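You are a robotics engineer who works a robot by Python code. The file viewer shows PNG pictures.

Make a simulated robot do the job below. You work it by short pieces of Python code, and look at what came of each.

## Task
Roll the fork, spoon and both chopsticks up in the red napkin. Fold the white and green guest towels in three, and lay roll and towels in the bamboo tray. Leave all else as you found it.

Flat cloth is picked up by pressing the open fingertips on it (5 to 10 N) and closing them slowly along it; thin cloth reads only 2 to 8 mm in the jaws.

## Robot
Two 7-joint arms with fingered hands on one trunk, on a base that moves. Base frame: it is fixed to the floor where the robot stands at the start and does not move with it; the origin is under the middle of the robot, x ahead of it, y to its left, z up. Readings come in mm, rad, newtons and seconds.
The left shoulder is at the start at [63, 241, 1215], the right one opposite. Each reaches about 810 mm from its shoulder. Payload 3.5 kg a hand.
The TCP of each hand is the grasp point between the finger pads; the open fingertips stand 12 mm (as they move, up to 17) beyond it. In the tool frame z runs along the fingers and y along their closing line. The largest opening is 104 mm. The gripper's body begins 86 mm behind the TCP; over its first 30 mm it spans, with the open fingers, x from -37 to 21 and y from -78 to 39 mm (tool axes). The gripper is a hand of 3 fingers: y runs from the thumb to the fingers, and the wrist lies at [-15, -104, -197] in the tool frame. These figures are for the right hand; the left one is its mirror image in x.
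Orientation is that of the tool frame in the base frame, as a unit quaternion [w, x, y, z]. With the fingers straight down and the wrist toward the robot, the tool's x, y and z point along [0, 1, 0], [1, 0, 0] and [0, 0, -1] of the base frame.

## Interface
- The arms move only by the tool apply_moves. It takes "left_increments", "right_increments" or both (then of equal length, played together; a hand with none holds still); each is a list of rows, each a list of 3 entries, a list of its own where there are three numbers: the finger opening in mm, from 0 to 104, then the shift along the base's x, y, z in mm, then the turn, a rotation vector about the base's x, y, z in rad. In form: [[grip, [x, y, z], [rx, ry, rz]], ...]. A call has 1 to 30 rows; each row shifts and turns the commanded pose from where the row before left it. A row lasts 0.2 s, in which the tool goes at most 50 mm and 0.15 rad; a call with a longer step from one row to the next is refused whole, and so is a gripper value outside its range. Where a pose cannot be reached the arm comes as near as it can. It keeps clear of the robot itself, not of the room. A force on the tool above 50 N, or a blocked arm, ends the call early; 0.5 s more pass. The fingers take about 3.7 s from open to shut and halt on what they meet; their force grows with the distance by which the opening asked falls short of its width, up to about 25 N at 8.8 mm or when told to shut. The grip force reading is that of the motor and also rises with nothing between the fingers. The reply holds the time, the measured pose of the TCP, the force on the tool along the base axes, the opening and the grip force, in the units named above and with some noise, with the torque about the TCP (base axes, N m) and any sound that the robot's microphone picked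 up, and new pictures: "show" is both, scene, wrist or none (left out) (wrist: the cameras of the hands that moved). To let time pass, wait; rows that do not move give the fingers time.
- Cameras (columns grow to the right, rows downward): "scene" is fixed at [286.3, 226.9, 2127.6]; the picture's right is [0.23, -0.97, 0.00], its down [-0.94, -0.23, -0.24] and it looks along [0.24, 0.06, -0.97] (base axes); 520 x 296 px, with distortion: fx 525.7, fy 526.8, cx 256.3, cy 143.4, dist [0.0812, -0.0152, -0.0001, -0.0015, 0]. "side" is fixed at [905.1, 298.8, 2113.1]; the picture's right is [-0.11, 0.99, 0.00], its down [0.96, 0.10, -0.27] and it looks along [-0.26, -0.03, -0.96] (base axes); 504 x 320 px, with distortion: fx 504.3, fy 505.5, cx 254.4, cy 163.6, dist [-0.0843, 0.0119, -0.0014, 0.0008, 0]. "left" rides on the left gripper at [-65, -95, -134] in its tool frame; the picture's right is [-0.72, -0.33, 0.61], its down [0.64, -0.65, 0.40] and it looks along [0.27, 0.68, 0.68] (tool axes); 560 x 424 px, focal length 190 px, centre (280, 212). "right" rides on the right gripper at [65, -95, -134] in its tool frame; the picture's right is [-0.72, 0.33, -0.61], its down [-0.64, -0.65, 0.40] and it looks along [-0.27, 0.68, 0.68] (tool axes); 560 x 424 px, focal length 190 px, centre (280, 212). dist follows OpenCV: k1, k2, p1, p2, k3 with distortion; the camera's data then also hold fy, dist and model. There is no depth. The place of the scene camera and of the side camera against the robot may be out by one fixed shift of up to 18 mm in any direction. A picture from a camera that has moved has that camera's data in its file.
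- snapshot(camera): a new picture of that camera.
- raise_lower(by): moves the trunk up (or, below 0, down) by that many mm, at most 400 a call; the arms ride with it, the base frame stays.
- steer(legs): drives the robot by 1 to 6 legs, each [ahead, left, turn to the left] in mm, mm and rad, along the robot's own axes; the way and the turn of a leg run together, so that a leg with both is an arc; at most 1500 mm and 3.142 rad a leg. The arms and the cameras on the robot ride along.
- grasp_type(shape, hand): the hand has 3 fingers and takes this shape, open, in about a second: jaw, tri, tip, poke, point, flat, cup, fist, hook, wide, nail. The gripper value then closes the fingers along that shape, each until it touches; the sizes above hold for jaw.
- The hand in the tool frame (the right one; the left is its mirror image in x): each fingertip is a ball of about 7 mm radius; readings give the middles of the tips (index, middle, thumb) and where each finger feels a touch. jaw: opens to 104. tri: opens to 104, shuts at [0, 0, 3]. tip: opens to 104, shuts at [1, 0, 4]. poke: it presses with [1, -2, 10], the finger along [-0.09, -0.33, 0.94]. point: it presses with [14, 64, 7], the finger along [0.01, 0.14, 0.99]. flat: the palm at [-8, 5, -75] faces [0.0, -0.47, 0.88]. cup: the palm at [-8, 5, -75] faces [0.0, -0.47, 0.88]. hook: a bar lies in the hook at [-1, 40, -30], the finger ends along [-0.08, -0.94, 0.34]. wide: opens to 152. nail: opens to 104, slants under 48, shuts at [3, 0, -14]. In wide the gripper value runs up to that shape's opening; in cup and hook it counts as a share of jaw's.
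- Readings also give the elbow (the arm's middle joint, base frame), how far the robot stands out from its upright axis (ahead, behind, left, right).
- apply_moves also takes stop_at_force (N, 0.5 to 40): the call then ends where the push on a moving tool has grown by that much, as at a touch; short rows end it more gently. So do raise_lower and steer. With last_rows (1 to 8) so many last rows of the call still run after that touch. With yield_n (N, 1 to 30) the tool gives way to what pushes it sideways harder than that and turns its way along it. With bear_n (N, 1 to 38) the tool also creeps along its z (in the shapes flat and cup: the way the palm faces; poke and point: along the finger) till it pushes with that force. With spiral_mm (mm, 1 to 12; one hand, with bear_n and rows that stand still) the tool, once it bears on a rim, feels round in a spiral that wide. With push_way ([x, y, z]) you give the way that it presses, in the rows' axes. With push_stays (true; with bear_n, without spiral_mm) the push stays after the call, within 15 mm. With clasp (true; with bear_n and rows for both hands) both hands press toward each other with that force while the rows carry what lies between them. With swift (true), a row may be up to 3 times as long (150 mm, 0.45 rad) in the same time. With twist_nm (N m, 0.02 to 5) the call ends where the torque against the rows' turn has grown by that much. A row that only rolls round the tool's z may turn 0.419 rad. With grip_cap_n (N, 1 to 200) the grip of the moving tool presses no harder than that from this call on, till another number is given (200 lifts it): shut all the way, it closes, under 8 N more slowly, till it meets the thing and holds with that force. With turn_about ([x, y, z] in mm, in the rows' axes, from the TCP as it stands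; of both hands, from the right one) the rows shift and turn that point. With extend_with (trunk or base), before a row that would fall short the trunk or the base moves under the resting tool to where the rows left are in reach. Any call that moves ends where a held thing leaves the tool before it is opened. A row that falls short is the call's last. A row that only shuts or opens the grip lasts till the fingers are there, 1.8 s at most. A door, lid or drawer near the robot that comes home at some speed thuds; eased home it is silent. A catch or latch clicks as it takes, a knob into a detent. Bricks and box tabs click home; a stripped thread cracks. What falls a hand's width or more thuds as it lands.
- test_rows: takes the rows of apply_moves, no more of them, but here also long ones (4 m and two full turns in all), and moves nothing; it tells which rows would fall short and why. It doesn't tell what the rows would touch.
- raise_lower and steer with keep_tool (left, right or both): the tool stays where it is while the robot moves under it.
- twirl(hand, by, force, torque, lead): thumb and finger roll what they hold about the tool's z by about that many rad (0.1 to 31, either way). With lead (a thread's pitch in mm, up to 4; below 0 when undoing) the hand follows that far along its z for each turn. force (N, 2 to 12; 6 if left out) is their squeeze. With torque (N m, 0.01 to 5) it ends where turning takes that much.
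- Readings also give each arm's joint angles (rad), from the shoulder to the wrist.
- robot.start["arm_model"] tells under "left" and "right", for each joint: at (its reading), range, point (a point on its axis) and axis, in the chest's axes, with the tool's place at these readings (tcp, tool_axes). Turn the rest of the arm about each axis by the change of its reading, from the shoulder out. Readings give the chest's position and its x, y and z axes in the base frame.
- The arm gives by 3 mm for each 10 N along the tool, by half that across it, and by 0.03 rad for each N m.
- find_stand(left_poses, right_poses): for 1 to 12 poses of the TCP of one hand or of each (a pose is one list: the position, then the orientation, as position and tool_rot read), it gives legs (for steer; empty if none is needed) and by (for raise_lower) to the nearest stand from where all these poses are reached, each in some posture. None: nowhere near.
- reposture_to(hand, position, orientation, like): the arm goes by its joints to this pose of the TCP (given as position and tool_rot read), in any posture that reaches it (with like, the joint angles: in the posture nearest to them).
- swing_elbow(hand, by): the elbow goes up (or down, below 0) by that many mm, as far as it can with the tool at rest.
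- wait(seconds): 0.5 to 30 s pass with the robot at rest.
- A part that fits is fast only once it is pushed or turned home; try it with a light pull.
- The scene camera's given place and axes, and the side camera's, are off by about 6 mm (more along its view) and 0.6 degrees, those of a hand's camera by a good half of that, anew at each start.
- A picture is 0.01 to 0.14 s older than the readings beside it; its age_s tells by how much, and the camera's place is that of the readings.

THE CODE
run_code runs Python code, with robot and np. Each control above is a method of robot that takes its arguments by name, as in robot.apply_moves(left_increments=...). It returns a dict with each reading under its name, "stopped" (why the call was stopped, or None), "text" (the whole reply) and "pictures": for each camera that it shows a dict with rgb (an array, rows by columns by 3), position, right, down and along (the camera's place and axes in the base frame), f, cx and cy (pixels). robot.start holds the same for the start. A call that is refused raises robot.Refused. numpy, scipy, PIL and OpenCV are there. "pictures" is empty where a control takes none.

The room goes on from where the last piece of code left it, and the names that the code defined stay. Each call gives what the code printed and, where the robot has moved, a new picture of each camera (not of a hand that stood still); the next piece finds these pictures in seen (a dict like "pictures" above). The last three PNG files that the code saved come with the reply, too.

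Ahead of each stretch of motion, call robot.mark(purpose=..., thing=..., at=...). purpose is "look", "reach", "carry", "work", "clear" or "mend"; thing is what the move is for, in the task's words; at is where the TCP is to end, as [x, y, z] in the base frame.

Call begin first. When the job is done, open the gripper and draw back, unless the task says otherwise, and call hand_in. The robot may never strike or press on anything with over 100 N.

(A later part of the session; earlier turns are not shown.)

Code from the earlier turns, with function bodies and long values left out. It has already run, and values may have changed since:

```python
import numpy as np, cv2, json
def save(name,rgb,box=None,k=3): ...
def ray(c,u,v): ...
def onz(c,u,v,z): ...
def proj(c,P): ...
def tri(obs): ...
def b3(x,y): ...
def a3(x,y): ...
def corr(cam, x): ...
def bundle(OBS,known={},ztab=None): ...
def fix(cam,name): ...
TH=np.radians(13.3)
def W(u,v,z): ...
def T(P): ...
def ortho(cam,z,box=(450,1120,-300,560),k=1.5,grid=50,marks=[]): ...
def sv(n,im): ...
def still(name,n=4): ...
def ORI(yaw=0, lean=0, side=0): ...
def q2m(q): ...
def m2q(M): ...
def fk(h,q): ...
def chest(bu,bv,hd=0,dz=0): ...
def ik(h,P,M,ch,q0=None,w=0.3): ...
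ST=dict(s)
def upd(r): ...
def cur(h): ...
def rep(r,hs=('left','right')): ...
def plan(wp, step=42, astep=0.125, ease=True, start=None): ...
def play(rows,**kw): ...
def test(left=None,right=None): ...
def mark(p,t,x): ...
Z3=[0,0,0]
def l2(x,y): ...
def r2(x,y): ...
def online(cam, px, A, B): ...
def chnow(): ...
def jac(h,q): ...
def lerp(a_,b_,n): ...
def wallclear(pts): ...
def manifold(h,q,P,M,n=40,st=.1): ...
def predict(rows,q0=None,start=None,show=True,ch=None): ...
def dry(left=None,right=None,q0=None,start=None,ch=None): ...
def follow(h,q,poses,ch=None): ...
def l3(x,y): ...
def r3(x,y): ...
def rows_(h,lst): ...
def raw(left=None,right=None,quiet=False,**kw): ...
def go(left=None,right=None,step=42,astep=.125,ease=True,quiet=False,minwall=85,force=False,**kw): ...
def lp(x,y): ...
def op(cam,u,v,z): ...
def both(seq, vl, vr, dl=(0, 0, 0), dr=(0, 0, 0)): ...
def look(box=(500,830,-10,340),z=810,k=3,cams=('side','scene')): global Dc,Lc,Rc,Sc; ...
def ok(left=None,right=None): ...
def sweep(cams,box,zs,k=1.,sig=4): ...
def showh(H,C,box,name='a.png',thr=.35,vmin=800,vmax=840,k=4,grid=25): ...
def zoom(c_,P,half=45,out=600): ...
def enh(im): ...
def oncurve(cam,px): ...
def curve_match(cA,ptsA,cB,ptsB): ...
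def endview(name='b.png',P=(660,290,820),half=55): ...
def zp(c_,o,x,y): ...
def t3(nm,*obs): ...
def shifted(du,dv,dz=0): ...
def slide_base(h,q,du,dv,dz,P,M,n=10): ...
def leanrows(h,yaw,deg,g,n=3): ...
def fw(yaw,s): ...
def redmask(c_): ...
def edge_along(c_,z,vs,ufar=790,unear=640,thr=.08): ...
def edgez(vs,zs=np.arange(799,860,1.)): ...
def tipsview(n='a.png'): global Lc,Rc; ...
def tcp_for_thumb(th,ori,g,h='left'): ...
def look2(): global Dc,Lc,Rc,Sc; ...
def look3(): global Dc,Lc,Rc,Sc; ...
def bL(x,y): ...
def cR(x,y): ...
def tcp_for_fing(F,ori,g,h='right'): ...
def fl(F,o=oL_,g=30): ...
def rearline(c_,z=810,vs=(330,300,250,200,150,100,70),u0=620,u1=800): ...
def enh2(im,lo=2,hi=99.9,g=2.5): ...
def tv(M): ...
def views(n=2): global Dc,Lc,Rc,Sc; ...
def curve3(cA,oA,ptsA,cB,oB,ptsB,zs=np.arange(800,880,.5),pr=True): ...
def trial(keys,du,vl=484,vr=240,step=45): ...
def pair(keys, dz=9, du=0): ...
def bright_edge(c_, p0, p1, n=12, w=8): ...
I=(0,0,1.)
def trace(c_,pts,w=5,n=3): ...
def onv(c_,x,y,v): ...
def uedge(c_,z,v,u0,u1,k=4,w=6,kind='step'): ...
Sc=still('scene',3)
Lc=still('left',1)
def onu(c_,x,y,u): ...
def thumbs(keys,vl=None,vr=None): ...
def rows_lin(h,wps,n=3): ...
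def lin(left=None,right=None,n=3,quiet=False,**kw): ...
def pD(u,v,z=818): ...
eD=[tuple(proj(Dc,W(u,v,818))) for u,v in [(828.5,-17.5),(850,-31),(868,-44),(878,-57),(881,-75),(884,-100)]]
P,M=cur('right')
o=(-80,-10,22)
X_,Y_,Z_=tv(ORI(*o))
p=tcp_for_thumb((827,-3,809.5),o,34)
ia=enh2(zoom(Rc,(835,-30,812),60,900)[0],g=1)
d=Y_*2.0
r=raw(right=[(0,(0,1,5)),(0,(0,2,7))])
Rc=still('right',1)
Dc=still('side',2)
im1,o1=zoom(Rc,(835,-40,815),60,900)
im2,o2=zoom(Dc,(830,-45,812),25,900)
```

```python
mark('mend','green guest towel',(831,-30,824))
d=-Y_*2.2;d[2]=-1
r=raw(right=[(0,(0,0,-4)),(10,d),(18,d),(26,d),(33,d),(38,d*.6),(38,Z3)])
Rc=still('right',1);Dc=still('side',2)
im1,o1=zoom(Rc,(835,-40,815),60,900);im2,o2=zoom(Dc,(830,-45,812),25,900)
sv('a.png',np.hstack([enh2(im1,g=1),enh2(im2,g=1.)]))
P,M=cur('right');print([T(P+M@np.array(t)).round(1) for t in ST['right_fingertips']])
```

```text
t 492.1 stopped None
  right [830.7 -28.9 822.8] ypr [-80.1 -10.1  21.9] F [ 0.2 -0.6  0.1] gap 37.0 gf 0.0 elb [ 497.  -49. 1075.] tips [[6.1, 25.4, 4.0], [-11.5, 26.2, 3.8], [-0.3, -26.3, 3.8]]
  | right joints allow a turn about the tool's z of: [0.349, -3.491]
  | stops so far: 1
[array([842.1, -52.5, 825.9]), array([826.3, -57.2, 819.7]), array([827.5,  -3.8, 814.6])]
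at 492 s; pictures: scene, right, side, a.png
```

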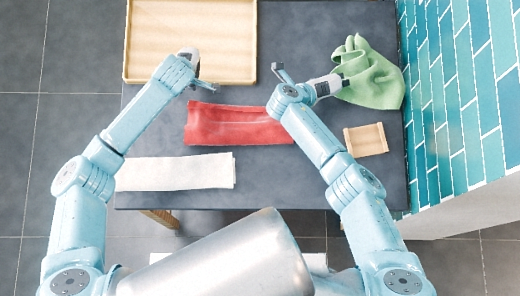

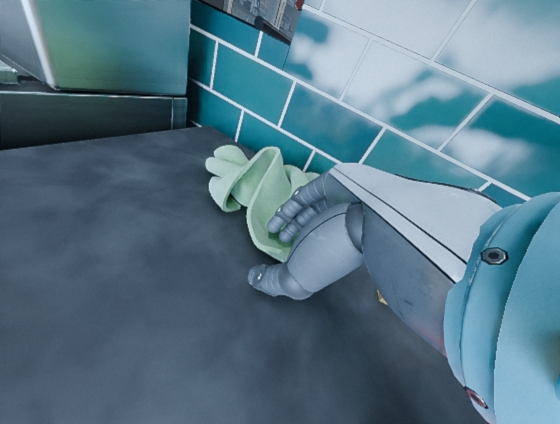

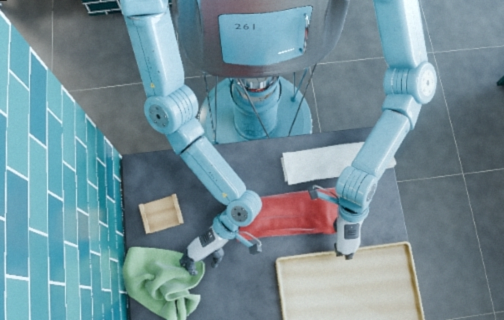

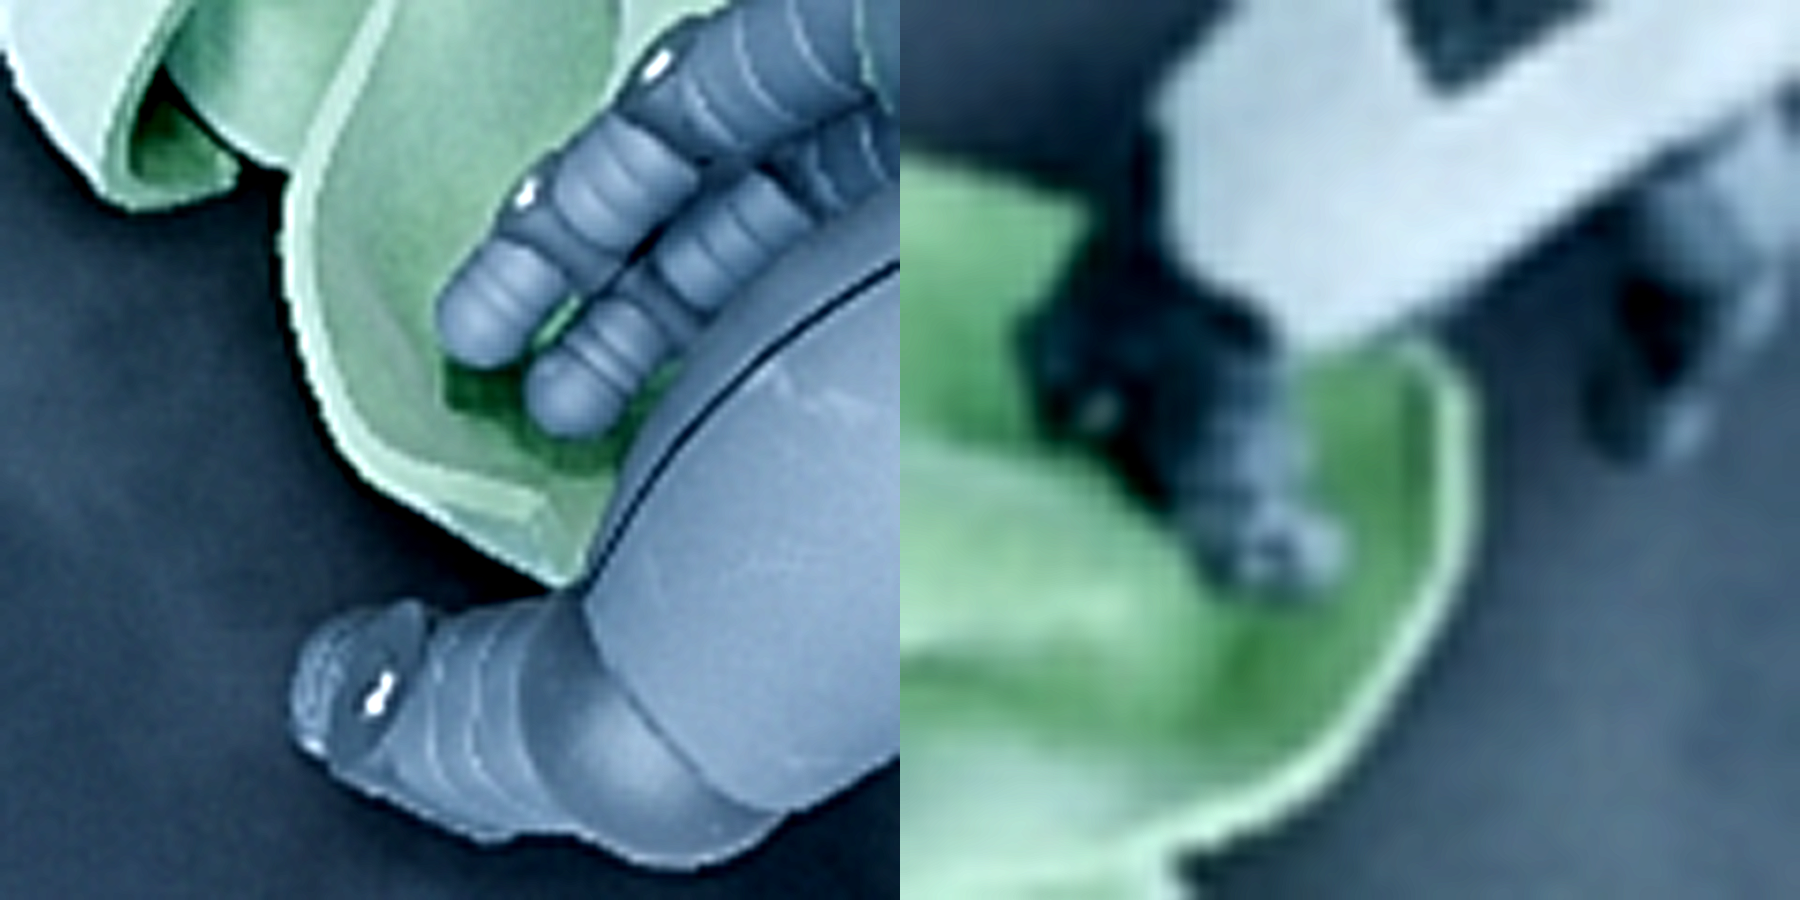

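```python
t3('tip',zp(Rc,o1,540,500),zp(Dc,o2,505,345))
curve3(Rc,o1,[(540,500),(470,483),(400,465),(350,420),(315,330)],Dc,o2,[(505,345),(555,380),(560,480),(545,580),(480,680),(420,770)],zs=np.arange(798,860,.5))
for p_ in [(570,585),(480,545),(400,500)]:
    c_,x,y=zp(Rc,o1,*p_);print(p_,T(onz(c_,x,y,803)).round(1),T(onz(c_,x,y,808)).round(1))
```

```text
tip [818.6 -34.5 823.2] [3.2, 3.2]
(540, 500) [821.5 -28.1 829. ] 0.02
(470, 483) [829.7 -28.9 824. ] 0.08
(400, 465) [838.5 -30.4 818. ] 0.06
(350, 420) [847.3 -32.8 817. ] 0.03
(315, 330) [858.8 -41.5 818. ] 0.04
(570, 585) [812.7 -43.  803. ] [812.9 -38.6 808. ]
(480, 545) [825.7 -40.  803. ] [825.4 -35.7 808. ]
(400, 500) [837.9 -38.7 803. ] [837.2 -34.4 808. ]
at 492 s; pictures: none, as the robot has not moved
```

```python
o=(-82,-8,14);X_,Y_,Z_=tv(ORI(*o));B_=np.array([X_,Y_,Z_])
p=tcp_for_thumb((823,-22,811.5),o,26);print(p,[ (p+np.array(t)@B_).round(1) for t in ([6,20,4],[-11,20,4])])
r=go(right=[(tuple(p+[0,3,2]),o,26),(tuple(p),o,26)],step=8,astep=.06)
Rc=still('right',1);ia=enh2(zoom(Rc,(830,-40,815),60,900)[0],g=1)
r=raw(right=[(26,Z3)]*3,bear_n=3,push_way=[0,0,-1])
Rc=still('right',1)
sv('a.png',np.hstack([ia,enh2(zoom(Rc,(830,-40,815),60,900)[0],g=1)]))
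P,M=cur('right');print([T(P+M@np.array(t)).round(1) for t in ST['right_fingertips']])
```

```text
[825.12 -42.29 817.31] [array([834.6, -61.3, 817.7]), array([818.4, -64.2, 813.6])]
  pred right wall 189 err 0.1 minelbz 1076 minwrz 982 lim j1 0.38 elb [ 512.  -38. 1091.] q [ 0.83 -0.02 -0.85  0.66 -0.26 -1.45  2.19]
t 493.4 stopped None
  right [824.8 -42.  817.2] ypr [-81.9  -7.9  14. ] F [-0.2 -0.1  0.4] gap 27.4 gf 0.1 elb [ 511.  -39. 1090.] tips [[6.3, 19.2, 4.2], [-11.6, 19.7, 3.6], [0.7, -21.0, 3.7]]
  | right joints allow a turn about the tool's z of: [0.175, -2.443]
  | stops so far: 1
t 494.4 stopped None
  right [825.2 -41.3 815.6] ypr [-81.8  -7.9  14.1] F [-1.5  0.1  4.1] gap 26.0 gf 0.1 elb [ 512.  -36. 1091.] tips [[6.3, 19.2, 4.2], [-11.9, 20.8, 3.8], [0.7, -21.0, 3.7]]
  | left_mean force: [-0.42, 1.79, -0.17]
  | right_mean force: [-0.5, -0.29, 1.83]
  | right_touch: [-, -, [-6.3, -21.9, 10.9]]
  | right joints allow a turn about the tool's z of: [0.175, -2.443]
  | stops so far: 1
[array([835.1, -59.4, 815.7]), array([817.8, -64.1, 811.9]), array([823.9, -20.9, 809.3])]
at 494 s; pictures: scene, right, side, a.png
```

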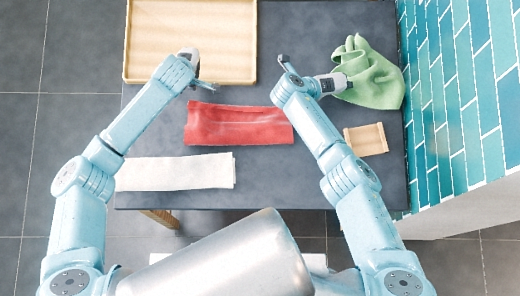

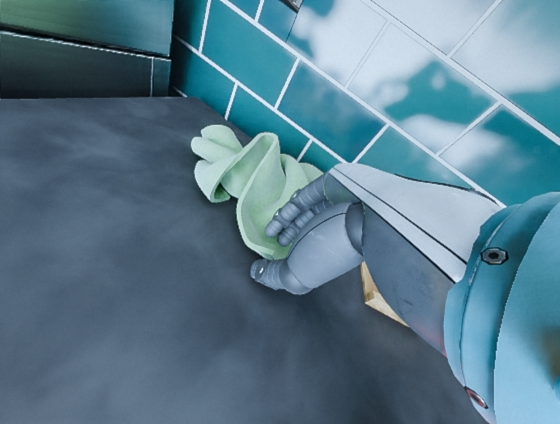

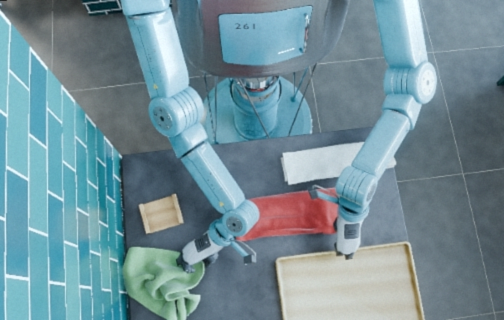

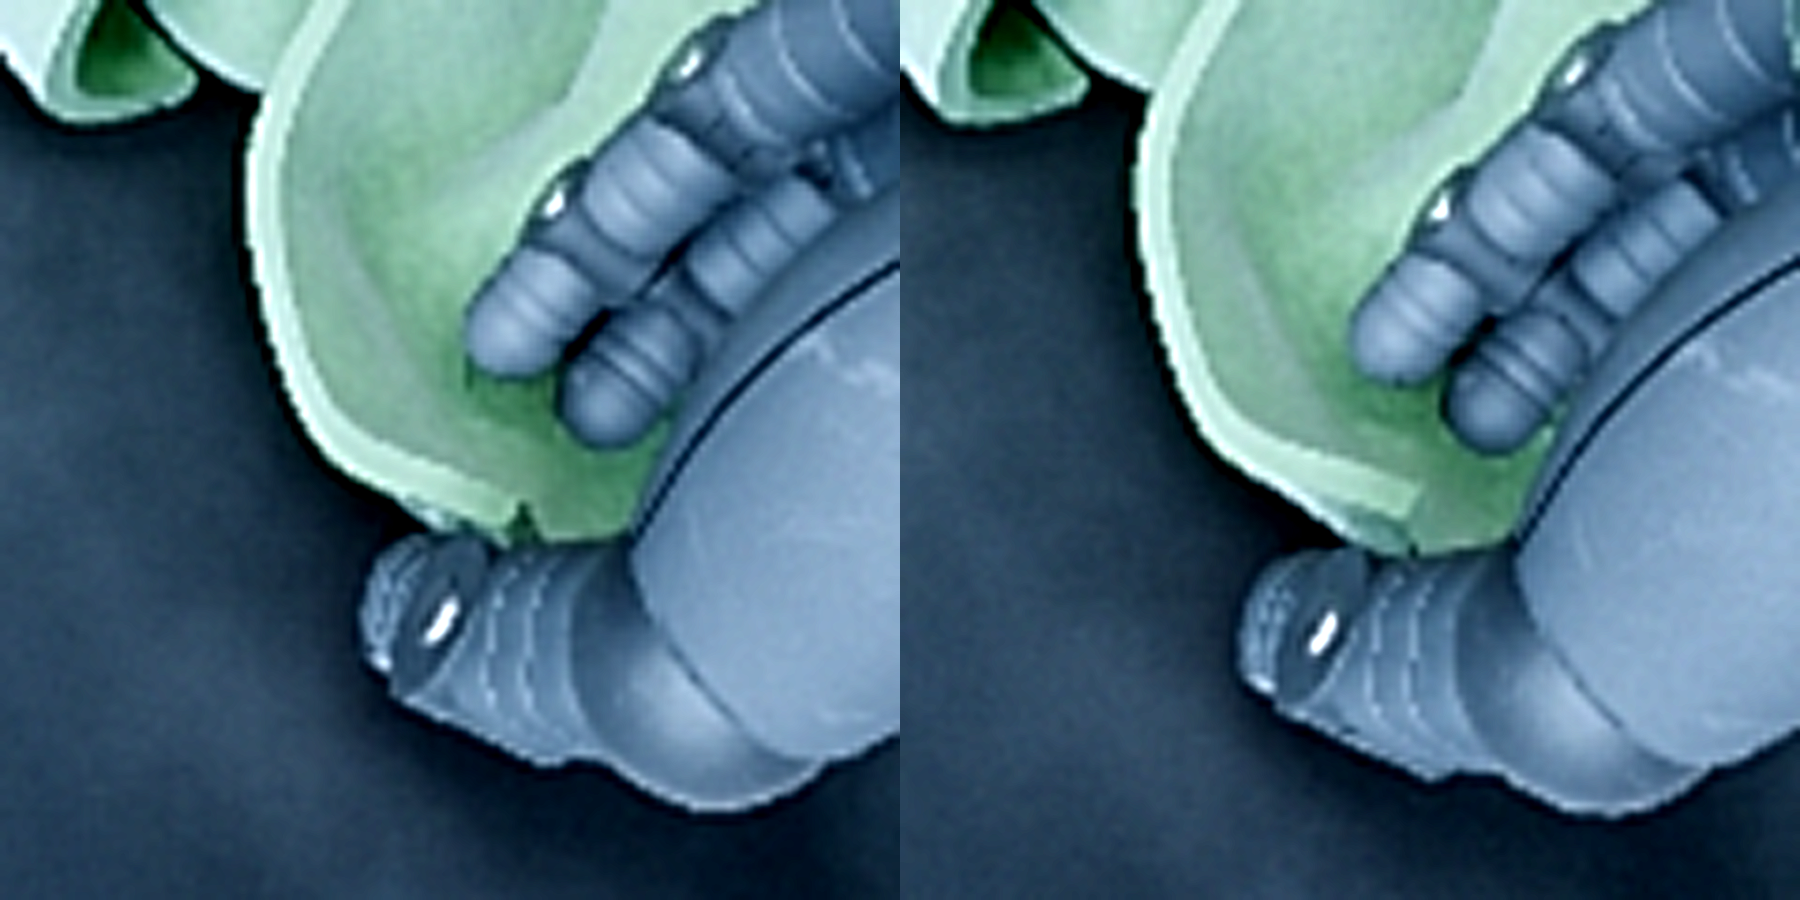

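```python
d=np.array([0,.3,-.25])
r=raw(right=[(22,d),(18,d),(14,d),(10,d),(6,d),(2,d),(0,Z3),(0,Z3),(0,(0,0,2))],grip_cap_n=15)
r=raw(right=[(0,(0,1,6)),(0,(0,2,10)),(0,(0,2,8))])
Rc=still('right',1);Dc=still('side',2)
im1,o1=zoom(Rc,(828,-38,835),60,900);im2,o2=zoom(Dc,(828,-40,830),25,900)
sv('a.png',np.hstack([enh2(im1,g=1),enh2(im2,g=1.)]))
```

```text
t 497.4 stopped None
  right [825.2 -40.  814.4] ypr [-81.8  -8.   14. ] F [ 0.8 -1.   1.7] gap 10.3 gf 15.5 elb [ 512.  -34. 1092.] tips [[7.3, 8.7, 3.0], [-10.0, 10.5, 2.6], [0.8, -5.9, 0.8]]
  | right joints allow a turn about the tool's z of: [0.175, -3.142]
  | stops so far: 1
t 498.7 stopped None
  right [824.6 -35.6 838.5] ypr [-81.9  -7.9  14. ] F [-0.4 -0.6  0.1] gap 5.9 gf 15.5 elb [ 509.  -46. 1087.] tips [[5.0, 8.5, 4.1], [-11.8, 8.1, 2.6], [0.7, -5.9, 2.5]]
  | right joints allow a turn about the tool's z of: [0.175, -2.269]
  | stops so far: 1
at 499 s; pictures: scene, right, side, a.png
```

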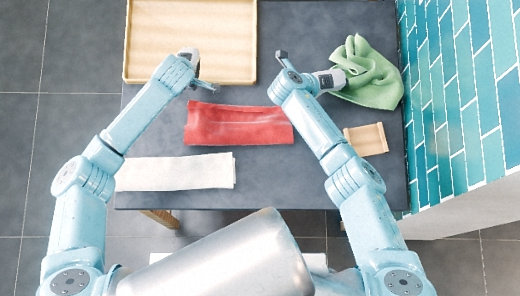

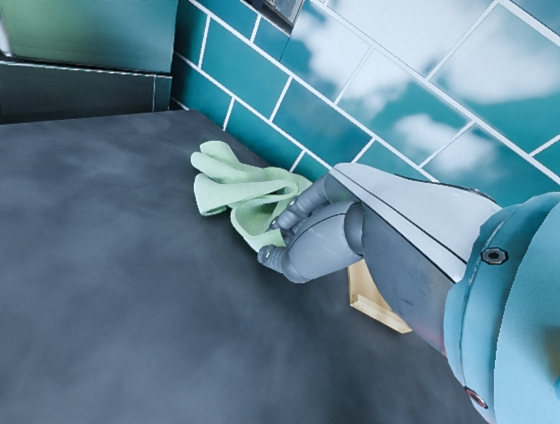

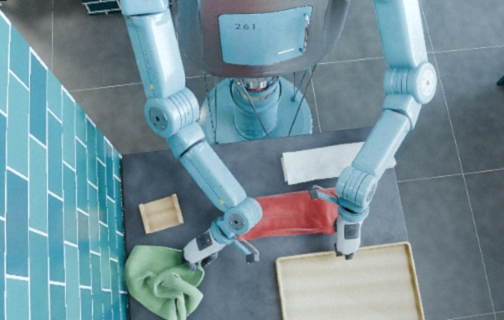

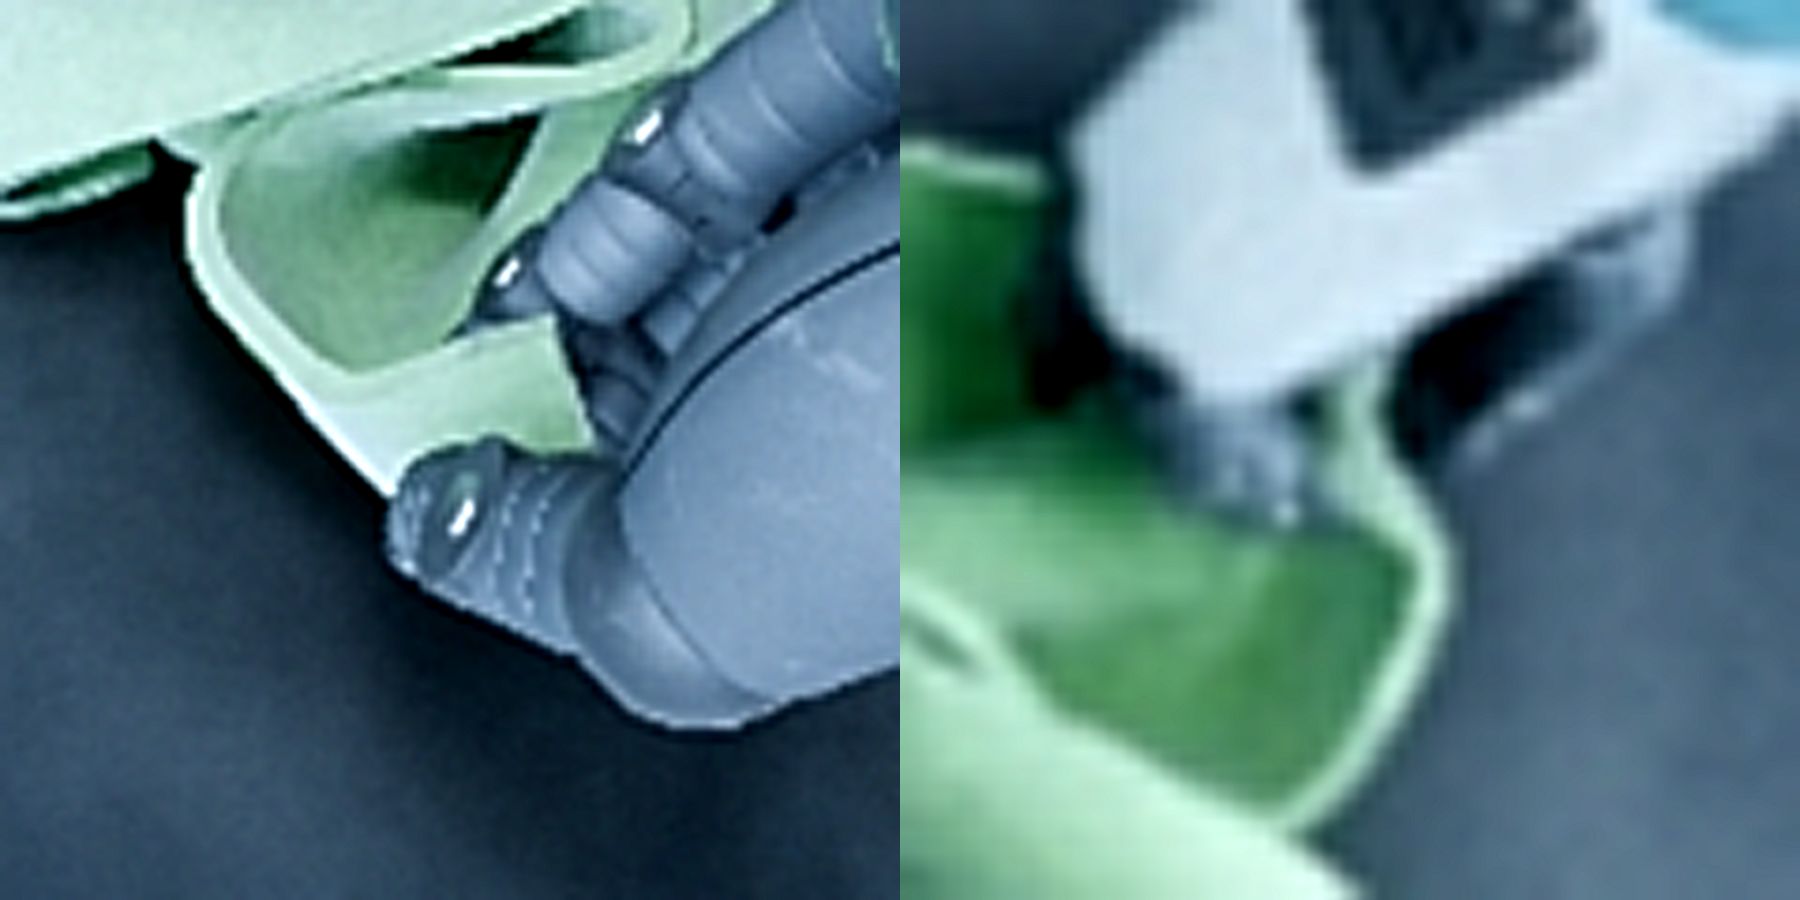

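```python
R_=[((832,-35,980),(-60,-12,12),0),((825,0,1150),(-25,-33,6),0),((780,100,1225),(-5,-42,3),0)]
L_=[((785,306,915),(0,4,-22),36),((750,300,935),(0,0,-50),36),((725,290,950),(0,0,-72),36)]
mark('carry','green guest towel',(780,100,1225))
rows=plan(dict(left=L_,right=R_),26,.1,True);predict(rows,show=True)
r=go(left=L_,right=R_,step=26,astep=.1)
views(1)
sv('a.png',enh2(Lc['rgb'].repeat(3,0).repeat(3,1),g=1.))
sv('c.png',np.hstack([enh2(zoom(c_,(780,100,1000),60,900)[0],g=1.) for c_ in (Sc,Dc)]))
```

```text
pred left wall 567 err 0.2 minelbz 1034 minwrz 997 lim j5 0.70 elb [ 353.  557. 1034.] q [ 0.2   0.52 -0.37  1.58  1.73 -0.6   0.1 ]
  pred right wall 52 err 0.1 minelbz 1082 minwrz 1023 lim j5 0.21 elb [ 551. -154. 1171.] q [ 1.14  0.38 -1.04  2.17 -0.1  -1.73  1.12]
  pred left wall 567 err 0.2 minelbz 1034 minwrz 997 lim j5 0.70 elb [ 353.  557. 1034.] q [ 0.2   0.52 -0.37  1.58  1.73 -0.6   0.1 ]
  pred right wall 52 err 0.1 minelbz 1082 minwrz 1023 lim j5 0.21 elb [ 551. -154. 1171.] q [ 1.14  0.38 -1.04  2.17 -0.1  -1.73  1.12]
Traceback (most recent call last):
  File "code252", line 5, in <module>
    r=go(left=L_,right=R_,step=26,astep=.1)
  File "code24", line 7, in go
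    if 'right' in pr and pr['right']['wall']<minwall: raise Exception('right arm too near the wall')
                                                      ^^^^^^^^^^^^^^^^^^^^^^^^^^^^^^^^^^^^^^^^^^^^^^
Exception: right arm too near the wall
at 499 s; pictures: none, as the robot has not moved
```

```python
for R_ in ([((845,-10,980),(-65,-12,8),0),((850,40,1150),(-45,-33,0),0),((820,120,1225),(-25,-42,0),0)],
           [((850,0,980),(-65,-12,8),0),((860,60,1150),(-35,-33,0),0),((810,140,1225),(-10,-42,3),0)],
           [((850,0,980),(-65,-15,8),0),((870,50,1150),(-35,-40,0),0),((850,110,1225),(-15,-48,3),0)]):
    rows=plan(dict(right=R_),26,.1,True);p=predict(rows,show=True);print([round(wallclear(x[2])) for x in p['right']['o']]);print(robot.test_rows(**rows)['text'][:100].split('\n')[0])
```

```text
pred right wall 161 err 0.1 minelbz 1087 minwrz 1024 lim j5 0.02 elb [ 570.  -52. 1181.] q [ 1.21  0.04 -1.08  1.72 -0.39 -1.95  1.12]
[185, 178, 173, 168, 164, 162, 161, 161, 162, 163, 171, 177, 179, 177, 177, 179, 181, 182]
every row is in reach
  pred right wall 137 err 0.1 minelbz 1088 minwrz 1023 lim j5 0.10 elb [ 569. -101. 1184.] q [ 1.22  0.21 -1.11  1.93 -0.17 -1.76  1.17]
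[186, 182, 178, 175, 174, 172, 170, 167, 165, 163, 162, 161, 161, 154, 147, 142, 139, 137, 137]
every row is in reach
  pred right wall 124 err 0.2 minelbz 1088 minwrz 1023 lim j5 0.14 elb [ 568. -114. 1186.] q [ 1.23  0.25 -1.16  1.82 -0.28 -1.66  1.24]
[187, 183, 180, 177, 176, 175, 173, 170, 166, 163, 159, 156, 153, 143, 135, 129, 125, 124]
every row is in reach
at 500 s; pictures: scene, side
```

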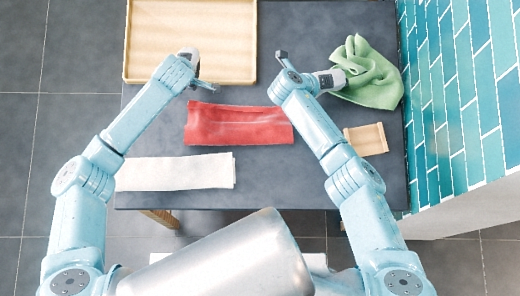

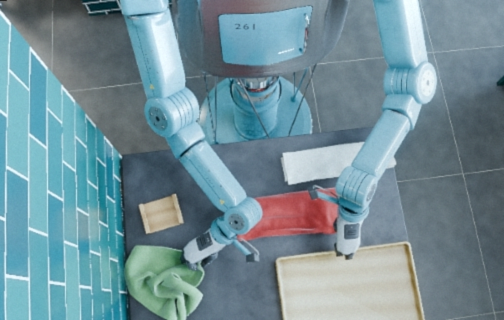

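```python
R_=[((850,0,980),(-65,-12,8),0),((860,60,1150),(-35,-33,0),0),((810,140,1225),(-10,-42,3),0)]
for L_ in ([((745,325,905),(0,4,-8),36),((725,335,925),(-5,0,-42),36),((745,325,950),(-8,0,-72),36)],):
    rows=plan(dict(left=L_,right=R_),26,.1,True);predict(rows,show=True)
r=go(left=L_,right=R_,step=26,astep=.1)
views(1)
sv('a.png',enh2(Lc['rgb'].repeat(3,0).repeat(3,1),g=1.))
sv('c.png',np.hstack([enh2(zoom(c_,(810,140,1000),60,900)[0],g=1.) for c_ in (Sc,Dc)]))
print(ST['left_joint angles'])
```

```text
pred left wall 564 err 0.2 minelbz 1045 minwrz 997 lim j5 0.67 elb [ 393.  552. 1045.] q [ 0.36  0.5  -0.31  1.31  1.87 -0.9  -0.11]
  pred right wall 137 err 0.1 minelbz 1088 minwrz 1023 lim j5 0.10 elb [ 569. -101. 1184.] q [ 1.22  0.21 -1.11  1.93 -0.17 -1.76  1.17]
  pred left wall 564 err 0.2 minelbz 1045 minwrz 997 lim j5 0.67 elb [ 393.  552. 1045.] q [ 0.36  0.5  -0.31  1.31  1.87 -0.9  -0.11]
  pred right wall 137 err 0.1 minelbz 1088 minwrz 1023 lim j5 0.10 elb [ 569. -101. 1184.] q [ 1.22  0.21 -1.11  1.93 -0.17 -1.76  1.17]
t 504.4 stopped None
  left [744.5 325.4 950.5] ypr [ -8.1  -0.1 -72. ] F [3.8 6.8 3.3] gap 37.2 gf 0.1 elb [ 394.  560. 1050.] tips [[-5.6, 24.7, 3.1], [10.9, 25.8, 4.5], [0.1, -25.8, 2.7]]
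  right [ 810.   140.3 1224.5] ypr [-10.2 -41.9   3.1] F [ 0.5 -1.2 -0.2] gap 4.6 gf 14.9 elb [ 570. -104. 1189.] tips [[5.3, 8.7, 4.1], [-11.3, 8.5, 3.1], [2.9, -6.4, 1.8]]
  | left joints allow a turn about the tool's z of: [0.873, -2.269]
  | right joints allow a turn about the tool's z of: [1.047, -4.363]
  | stops so far: 1
[0.37, 0.531, -0.361, 1.312, 1.929, -0.871, -0.122]
at 505 s; pictures: scene, right, left, side, a.png, c.png
```

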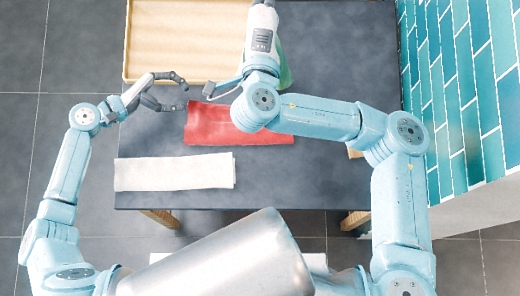

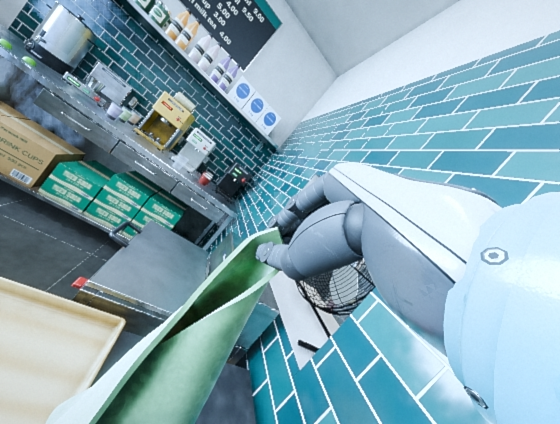

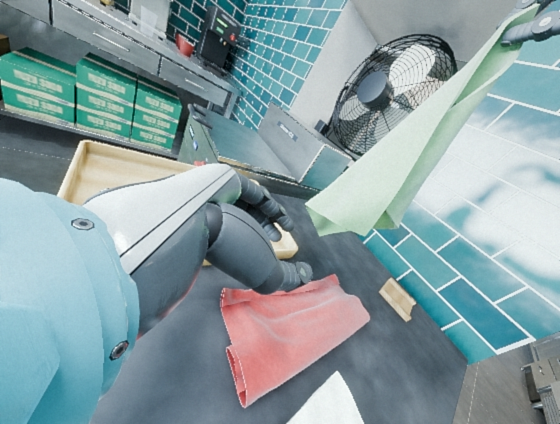

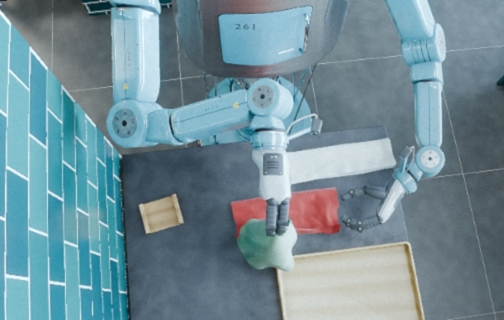

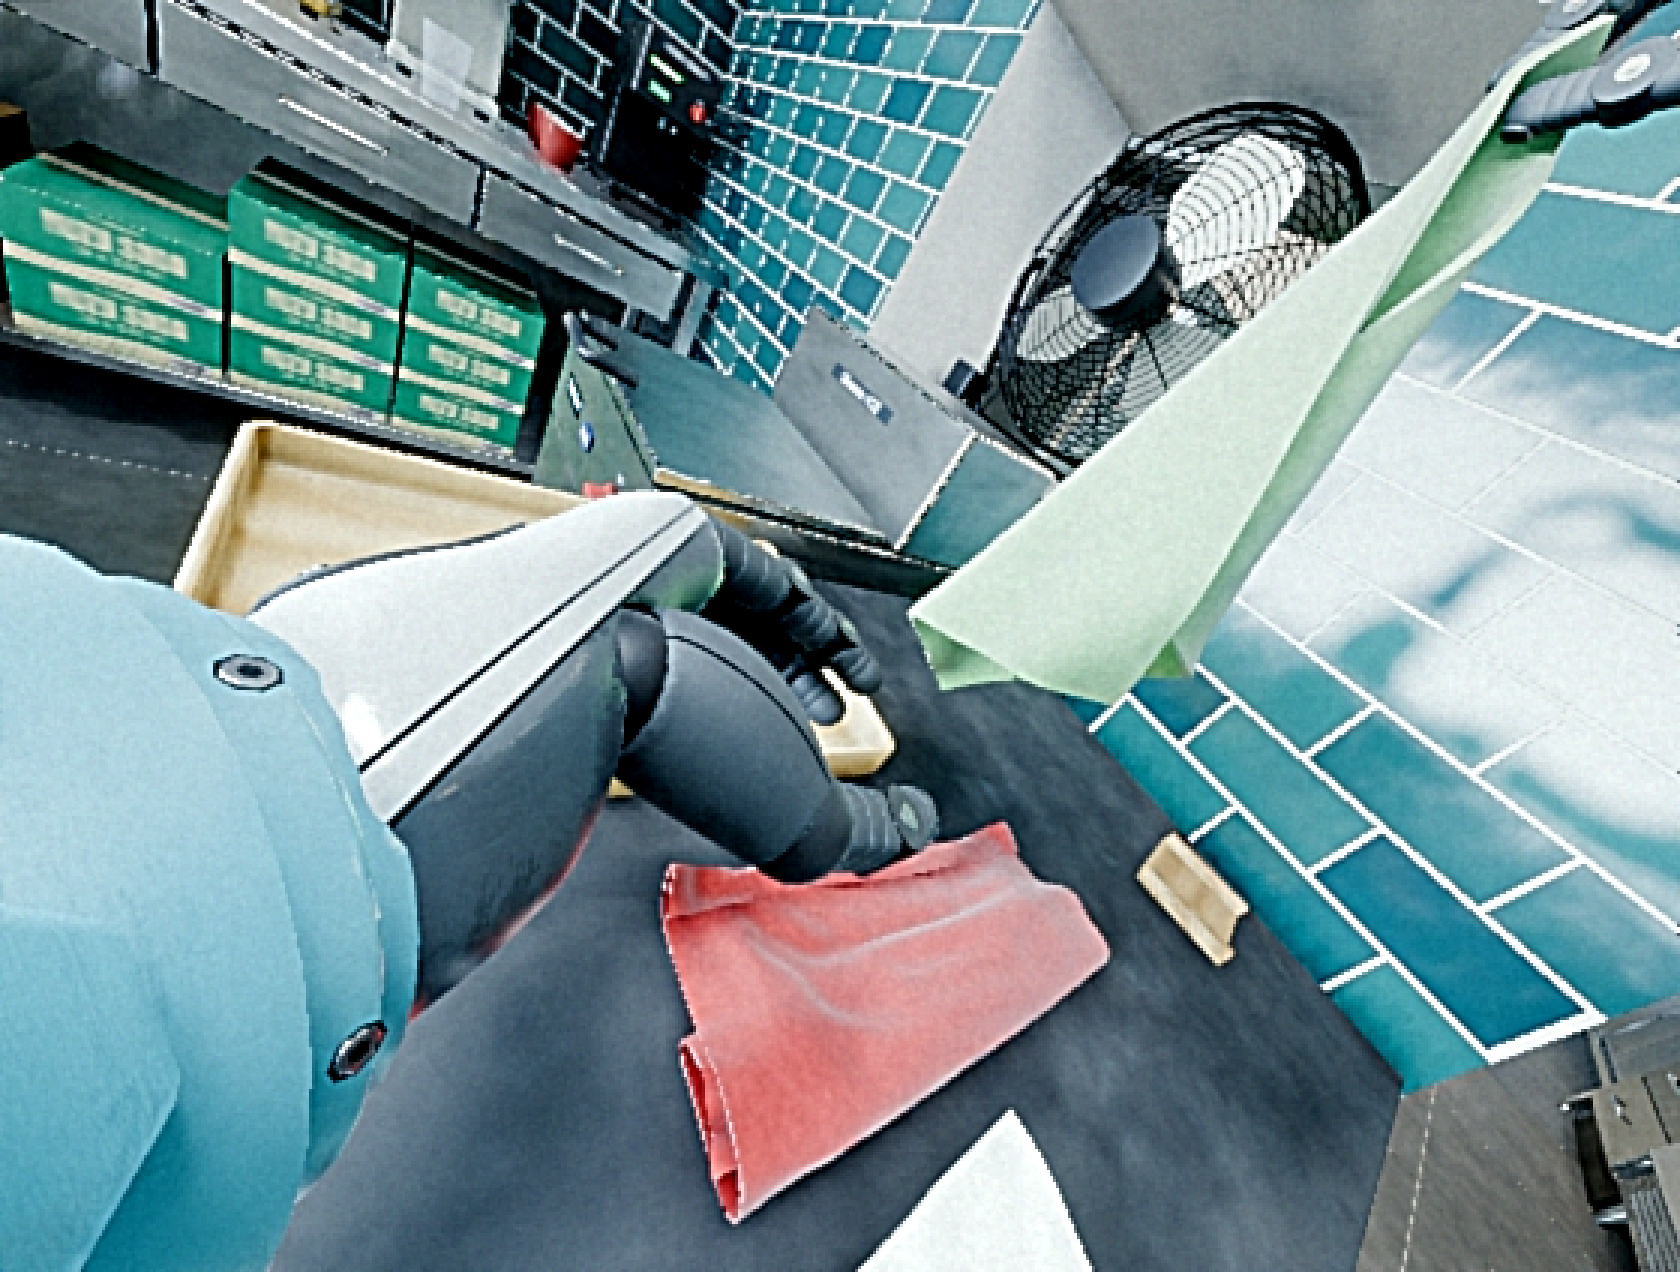

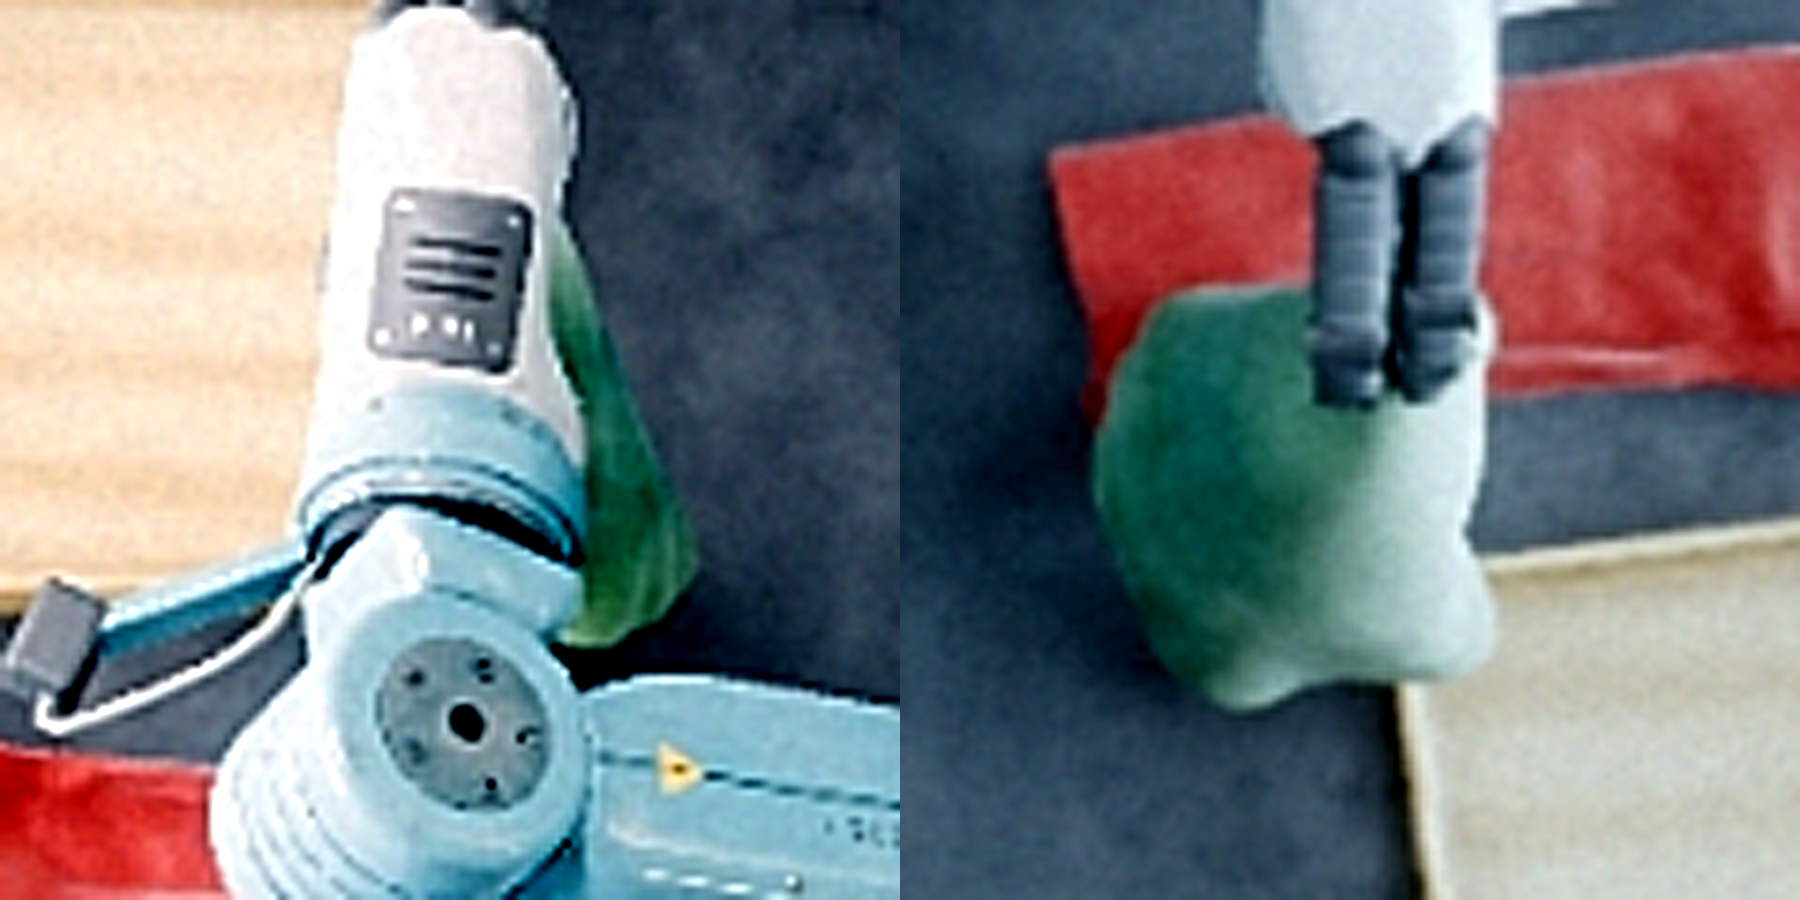

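```python
c_,x,y=Lc,1110/3-.33,703/3-.33;p,rr=ray(c_,x,y);PR=T(ST['right_position'])
for t in np.arange(250,380,20):
    X=T(p+rr/np.linalg.norm(rr)*t);print(t,(X-PR).round(0),round(np.linalg.norm(X-PR)))
mark('carry','green guest towel',(640,85,1225))
r=upd(robot.steer(legs=[[-172,-55,0]]));rep(r)
b=r['robot x, y, heading'];print(T([b[0],b[1],0]),np.degrees(b[2]-TH))
for yaw,P in [(-55,(590,50,1170)),(-70,(590,50,1170)),(-85,(590,40,1170))]:
    R_=[(P,(yaw,-35,3),0)]
    rows=plan(dict(right=R_),42,.125,True);print(yaw,P);predict(rows,show=True);print(robot.test_rows(**rows)['text'][:160].split('\n')[0])
for o in [(0,0,-75),(20,0,-75),(40,0,-75),(30,0,-60)]:
    L_=[((545,120,905),o,30)]
    rows=plan(dict(left=L_),42,.125,True);print(o);predict(rows,show=True);print(robot.test_rows(**rows)['text'][:160].split('\n')[0])
```

```text
250 [ -73.   80. -246.] 269
270 [ -68.   62. -251.] 268
290 [ -62.   43. -257.] 268
310 [ -57.   25. -263.] 270
330 [ -51.    7. -269.] 273
350 [ -45.  -12. -274.] 278
370 [ -40.  -30. -280.] 284
t 507.2 stopped None
  left [572.5 274.6 950. ] ypr [ -7.6   0.  -71.9] F [3.3 5.7 4.2] gap 37.2 gf 0.0 elb [ 221.  507. 1050.] tips [[-5.6, 24.7, 3.1], [10.9, 25.8, 4.5], [0.1, -25.8, 2.7]]
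  right [ 639.5   90.4 1224.2] ypr [ -9.7 -41.8   3.2] F [ 0.5 -1.  -0.1] gap 4.6 gf 14.9 elb [ 402. -156. 1190.] tips [[5.3, 8.7, 4.1], [-11.3, 8.5, 3.1], [2.9, -6.4, 1.8]]
  | stops so far: 1
[ 74.36 123.3    0.  ] 0.5655786421659205
-55 (590, 50, 1170)
  pred right wall 126 err 4.4 minelbz 1105 minwrz 1268 lim j1 0.02 elb [ 317.   12. 1105.] q [ 0.79 -0.38 -0.7   1.54 -1.23 -1.99  0.96]
every row is in reach
-70 (590, 50, 1170)
  pred right wall 127 err 41.1 minelbz 1104 minwrz 1248 lim j5 0.02 elb [ 317.   11. 1104.] q [ 0.78 -0.38 -0.68  1.45 -1.33 -1.99  1.07]
every row is in reach
-85 (590, 40, 1170)
  pred right wall 127 err 74.3 minelbz 1103 minwrz 1236 lim j5 0.02 elb [ 317.   10. 1103.] q [ 0.78 -0.38 -0.61  1.39 -1.43 -1.99  1.14]
right hand would fall short: row 11 (row 11: joint 2, 6 at its end (1 is at the shoulder); short by 5.0 mm and 0.105 rad; no clear posture reaches the last pose
(0, 0, -75)
  pred left wall 555 err 0.2 minelbz 1008 minwrz 942 lim j1 0.66 elb [ 192.  425. 1008.] q [ 0.24  0.26 -0.53  1.4   1.7  -0.45 -0.06]
every row is in reach
(20, 0, -75)
  pred left wall 517 err 0.2 minelbz 992 minwrz 941 lim j1 0.43 elb [122. 361. 992.] q [-0.01  0.03 -0.36  1.57  1.01 -0.24  0.38]
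every row is in reach
(40, 0, -75)
  pred left wall 465 err 0.1 minelbz 992 minwrz 941 lim j1 0.06 elb [  75.  255. 1015.] q [-0.18 -0.34 -0.18  1.59  0.55 -0.06  0.47]
every row is in reach
(30, 0, -60)
  pred left wall 477 err 0.1 minelbz 995 minwrz 990 lim j1 0.03 elb [  88.  249. 1015.] q [-0.14 -0.37 -0.14  1.75  0.16 -0.49  0.63]
every row is in reach
at 508 s; pictures: scene, right, left, side
```

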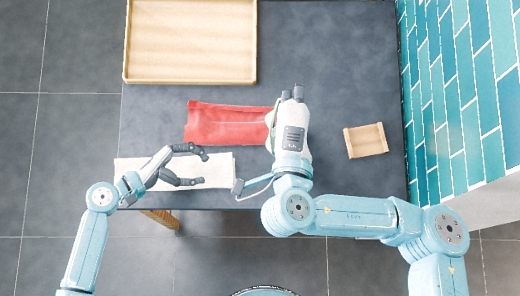

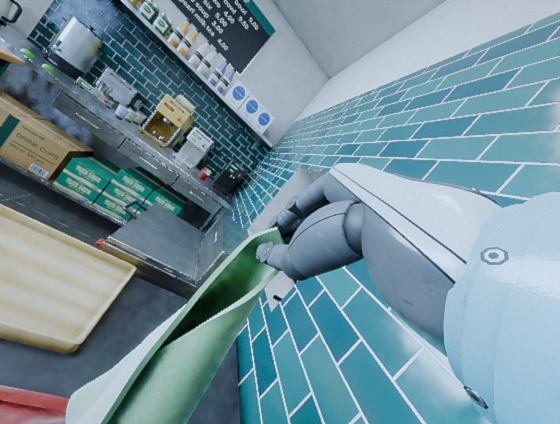

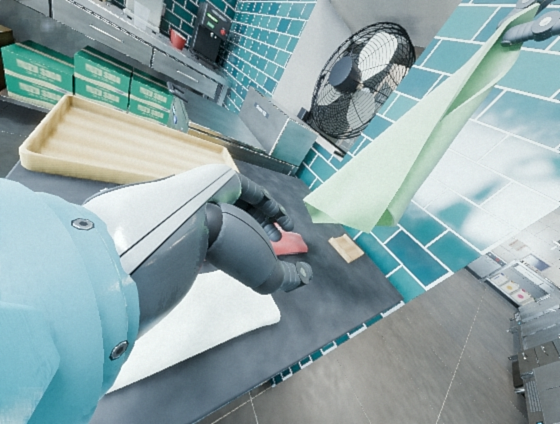

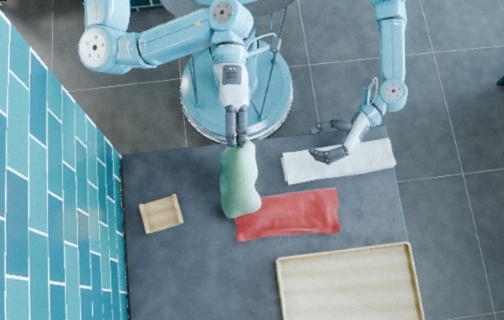

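```python
R_=[((605,68,1205),(-35,-38,8),0),((585,55,1165),(-52,-35,14),0),((583,55,1140),(-53,-35,14),0)]
L_=[((545,245,935),(5,0,-74),34),((515,210,915),(20,0,-75),34),((505,195,905),(25,0,-75),34)]
mark('reach','green guest towel',(505,195,905))
r=go(left=L_,right=R_,step=20,astep=.065)
r=robot.wait(seconds=1.5)
views(1)
Cq=(556,116,885)
im1,o1=zoom(Lc,Cq,100,1000);im2,o2=zoom(Dc,Cq,45,800);im3,o3=zoom(Sc,Cq,45,800)
sv('a.png',enh2(im1,g=1.5));sv('b.png',np.hstack([enh2(im2,g=1.),enh2(im3,g=1.2)]))
```

```text
pred left wall 588 err 0.2 minelbz 1000 minwrz 941 lim j1 0.59 elb [  67.  410. 1000.] q [-0.19  0.19 -0.3   1.76  1.08 -0.18  0.4 ]
  pred right wall 123 err 0.3 minelbz 1074 minwrz 1234 lim j5 0.02 elb [ 308.  -31. 1074.] q [ 0.71 -0.22 -0.85  1.73 -1.07 -1.97  1.13]
t 511.8 stopped None
  left [504.  195.2 905.2] ypr [ 25.   -0.2 -75.2] F [3.  3.5 2.8] gap 32.9 gf 0.0 elb [  67.  413. 1000.] tips [[-6.0, 23.9, 4.4], [11.0, 23.7, 3.5], [0.7, -24.8, 4.1]]
  right [ 582.3   54.6 1140.4] ypr [-52.7 -35.2  13.7] F [ 0.1 -0.5  0.8] gap 4.6 gf 15.4 elb [ 316.  -38. 1078.] tips [[5.3, 8.7, 4.1], [-11.3, 8.5, 3.1], [1.3, -5.9, 2.7]]
  | left joints allow a turn about the tool's z of: [0.0, 0.0]
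  | right joints allow a turn about the tool's z of: [0.0, -5.236]
  | stops so far: 1
at 514 s; pictures: scene, right, left, side, a.png, b.png
```

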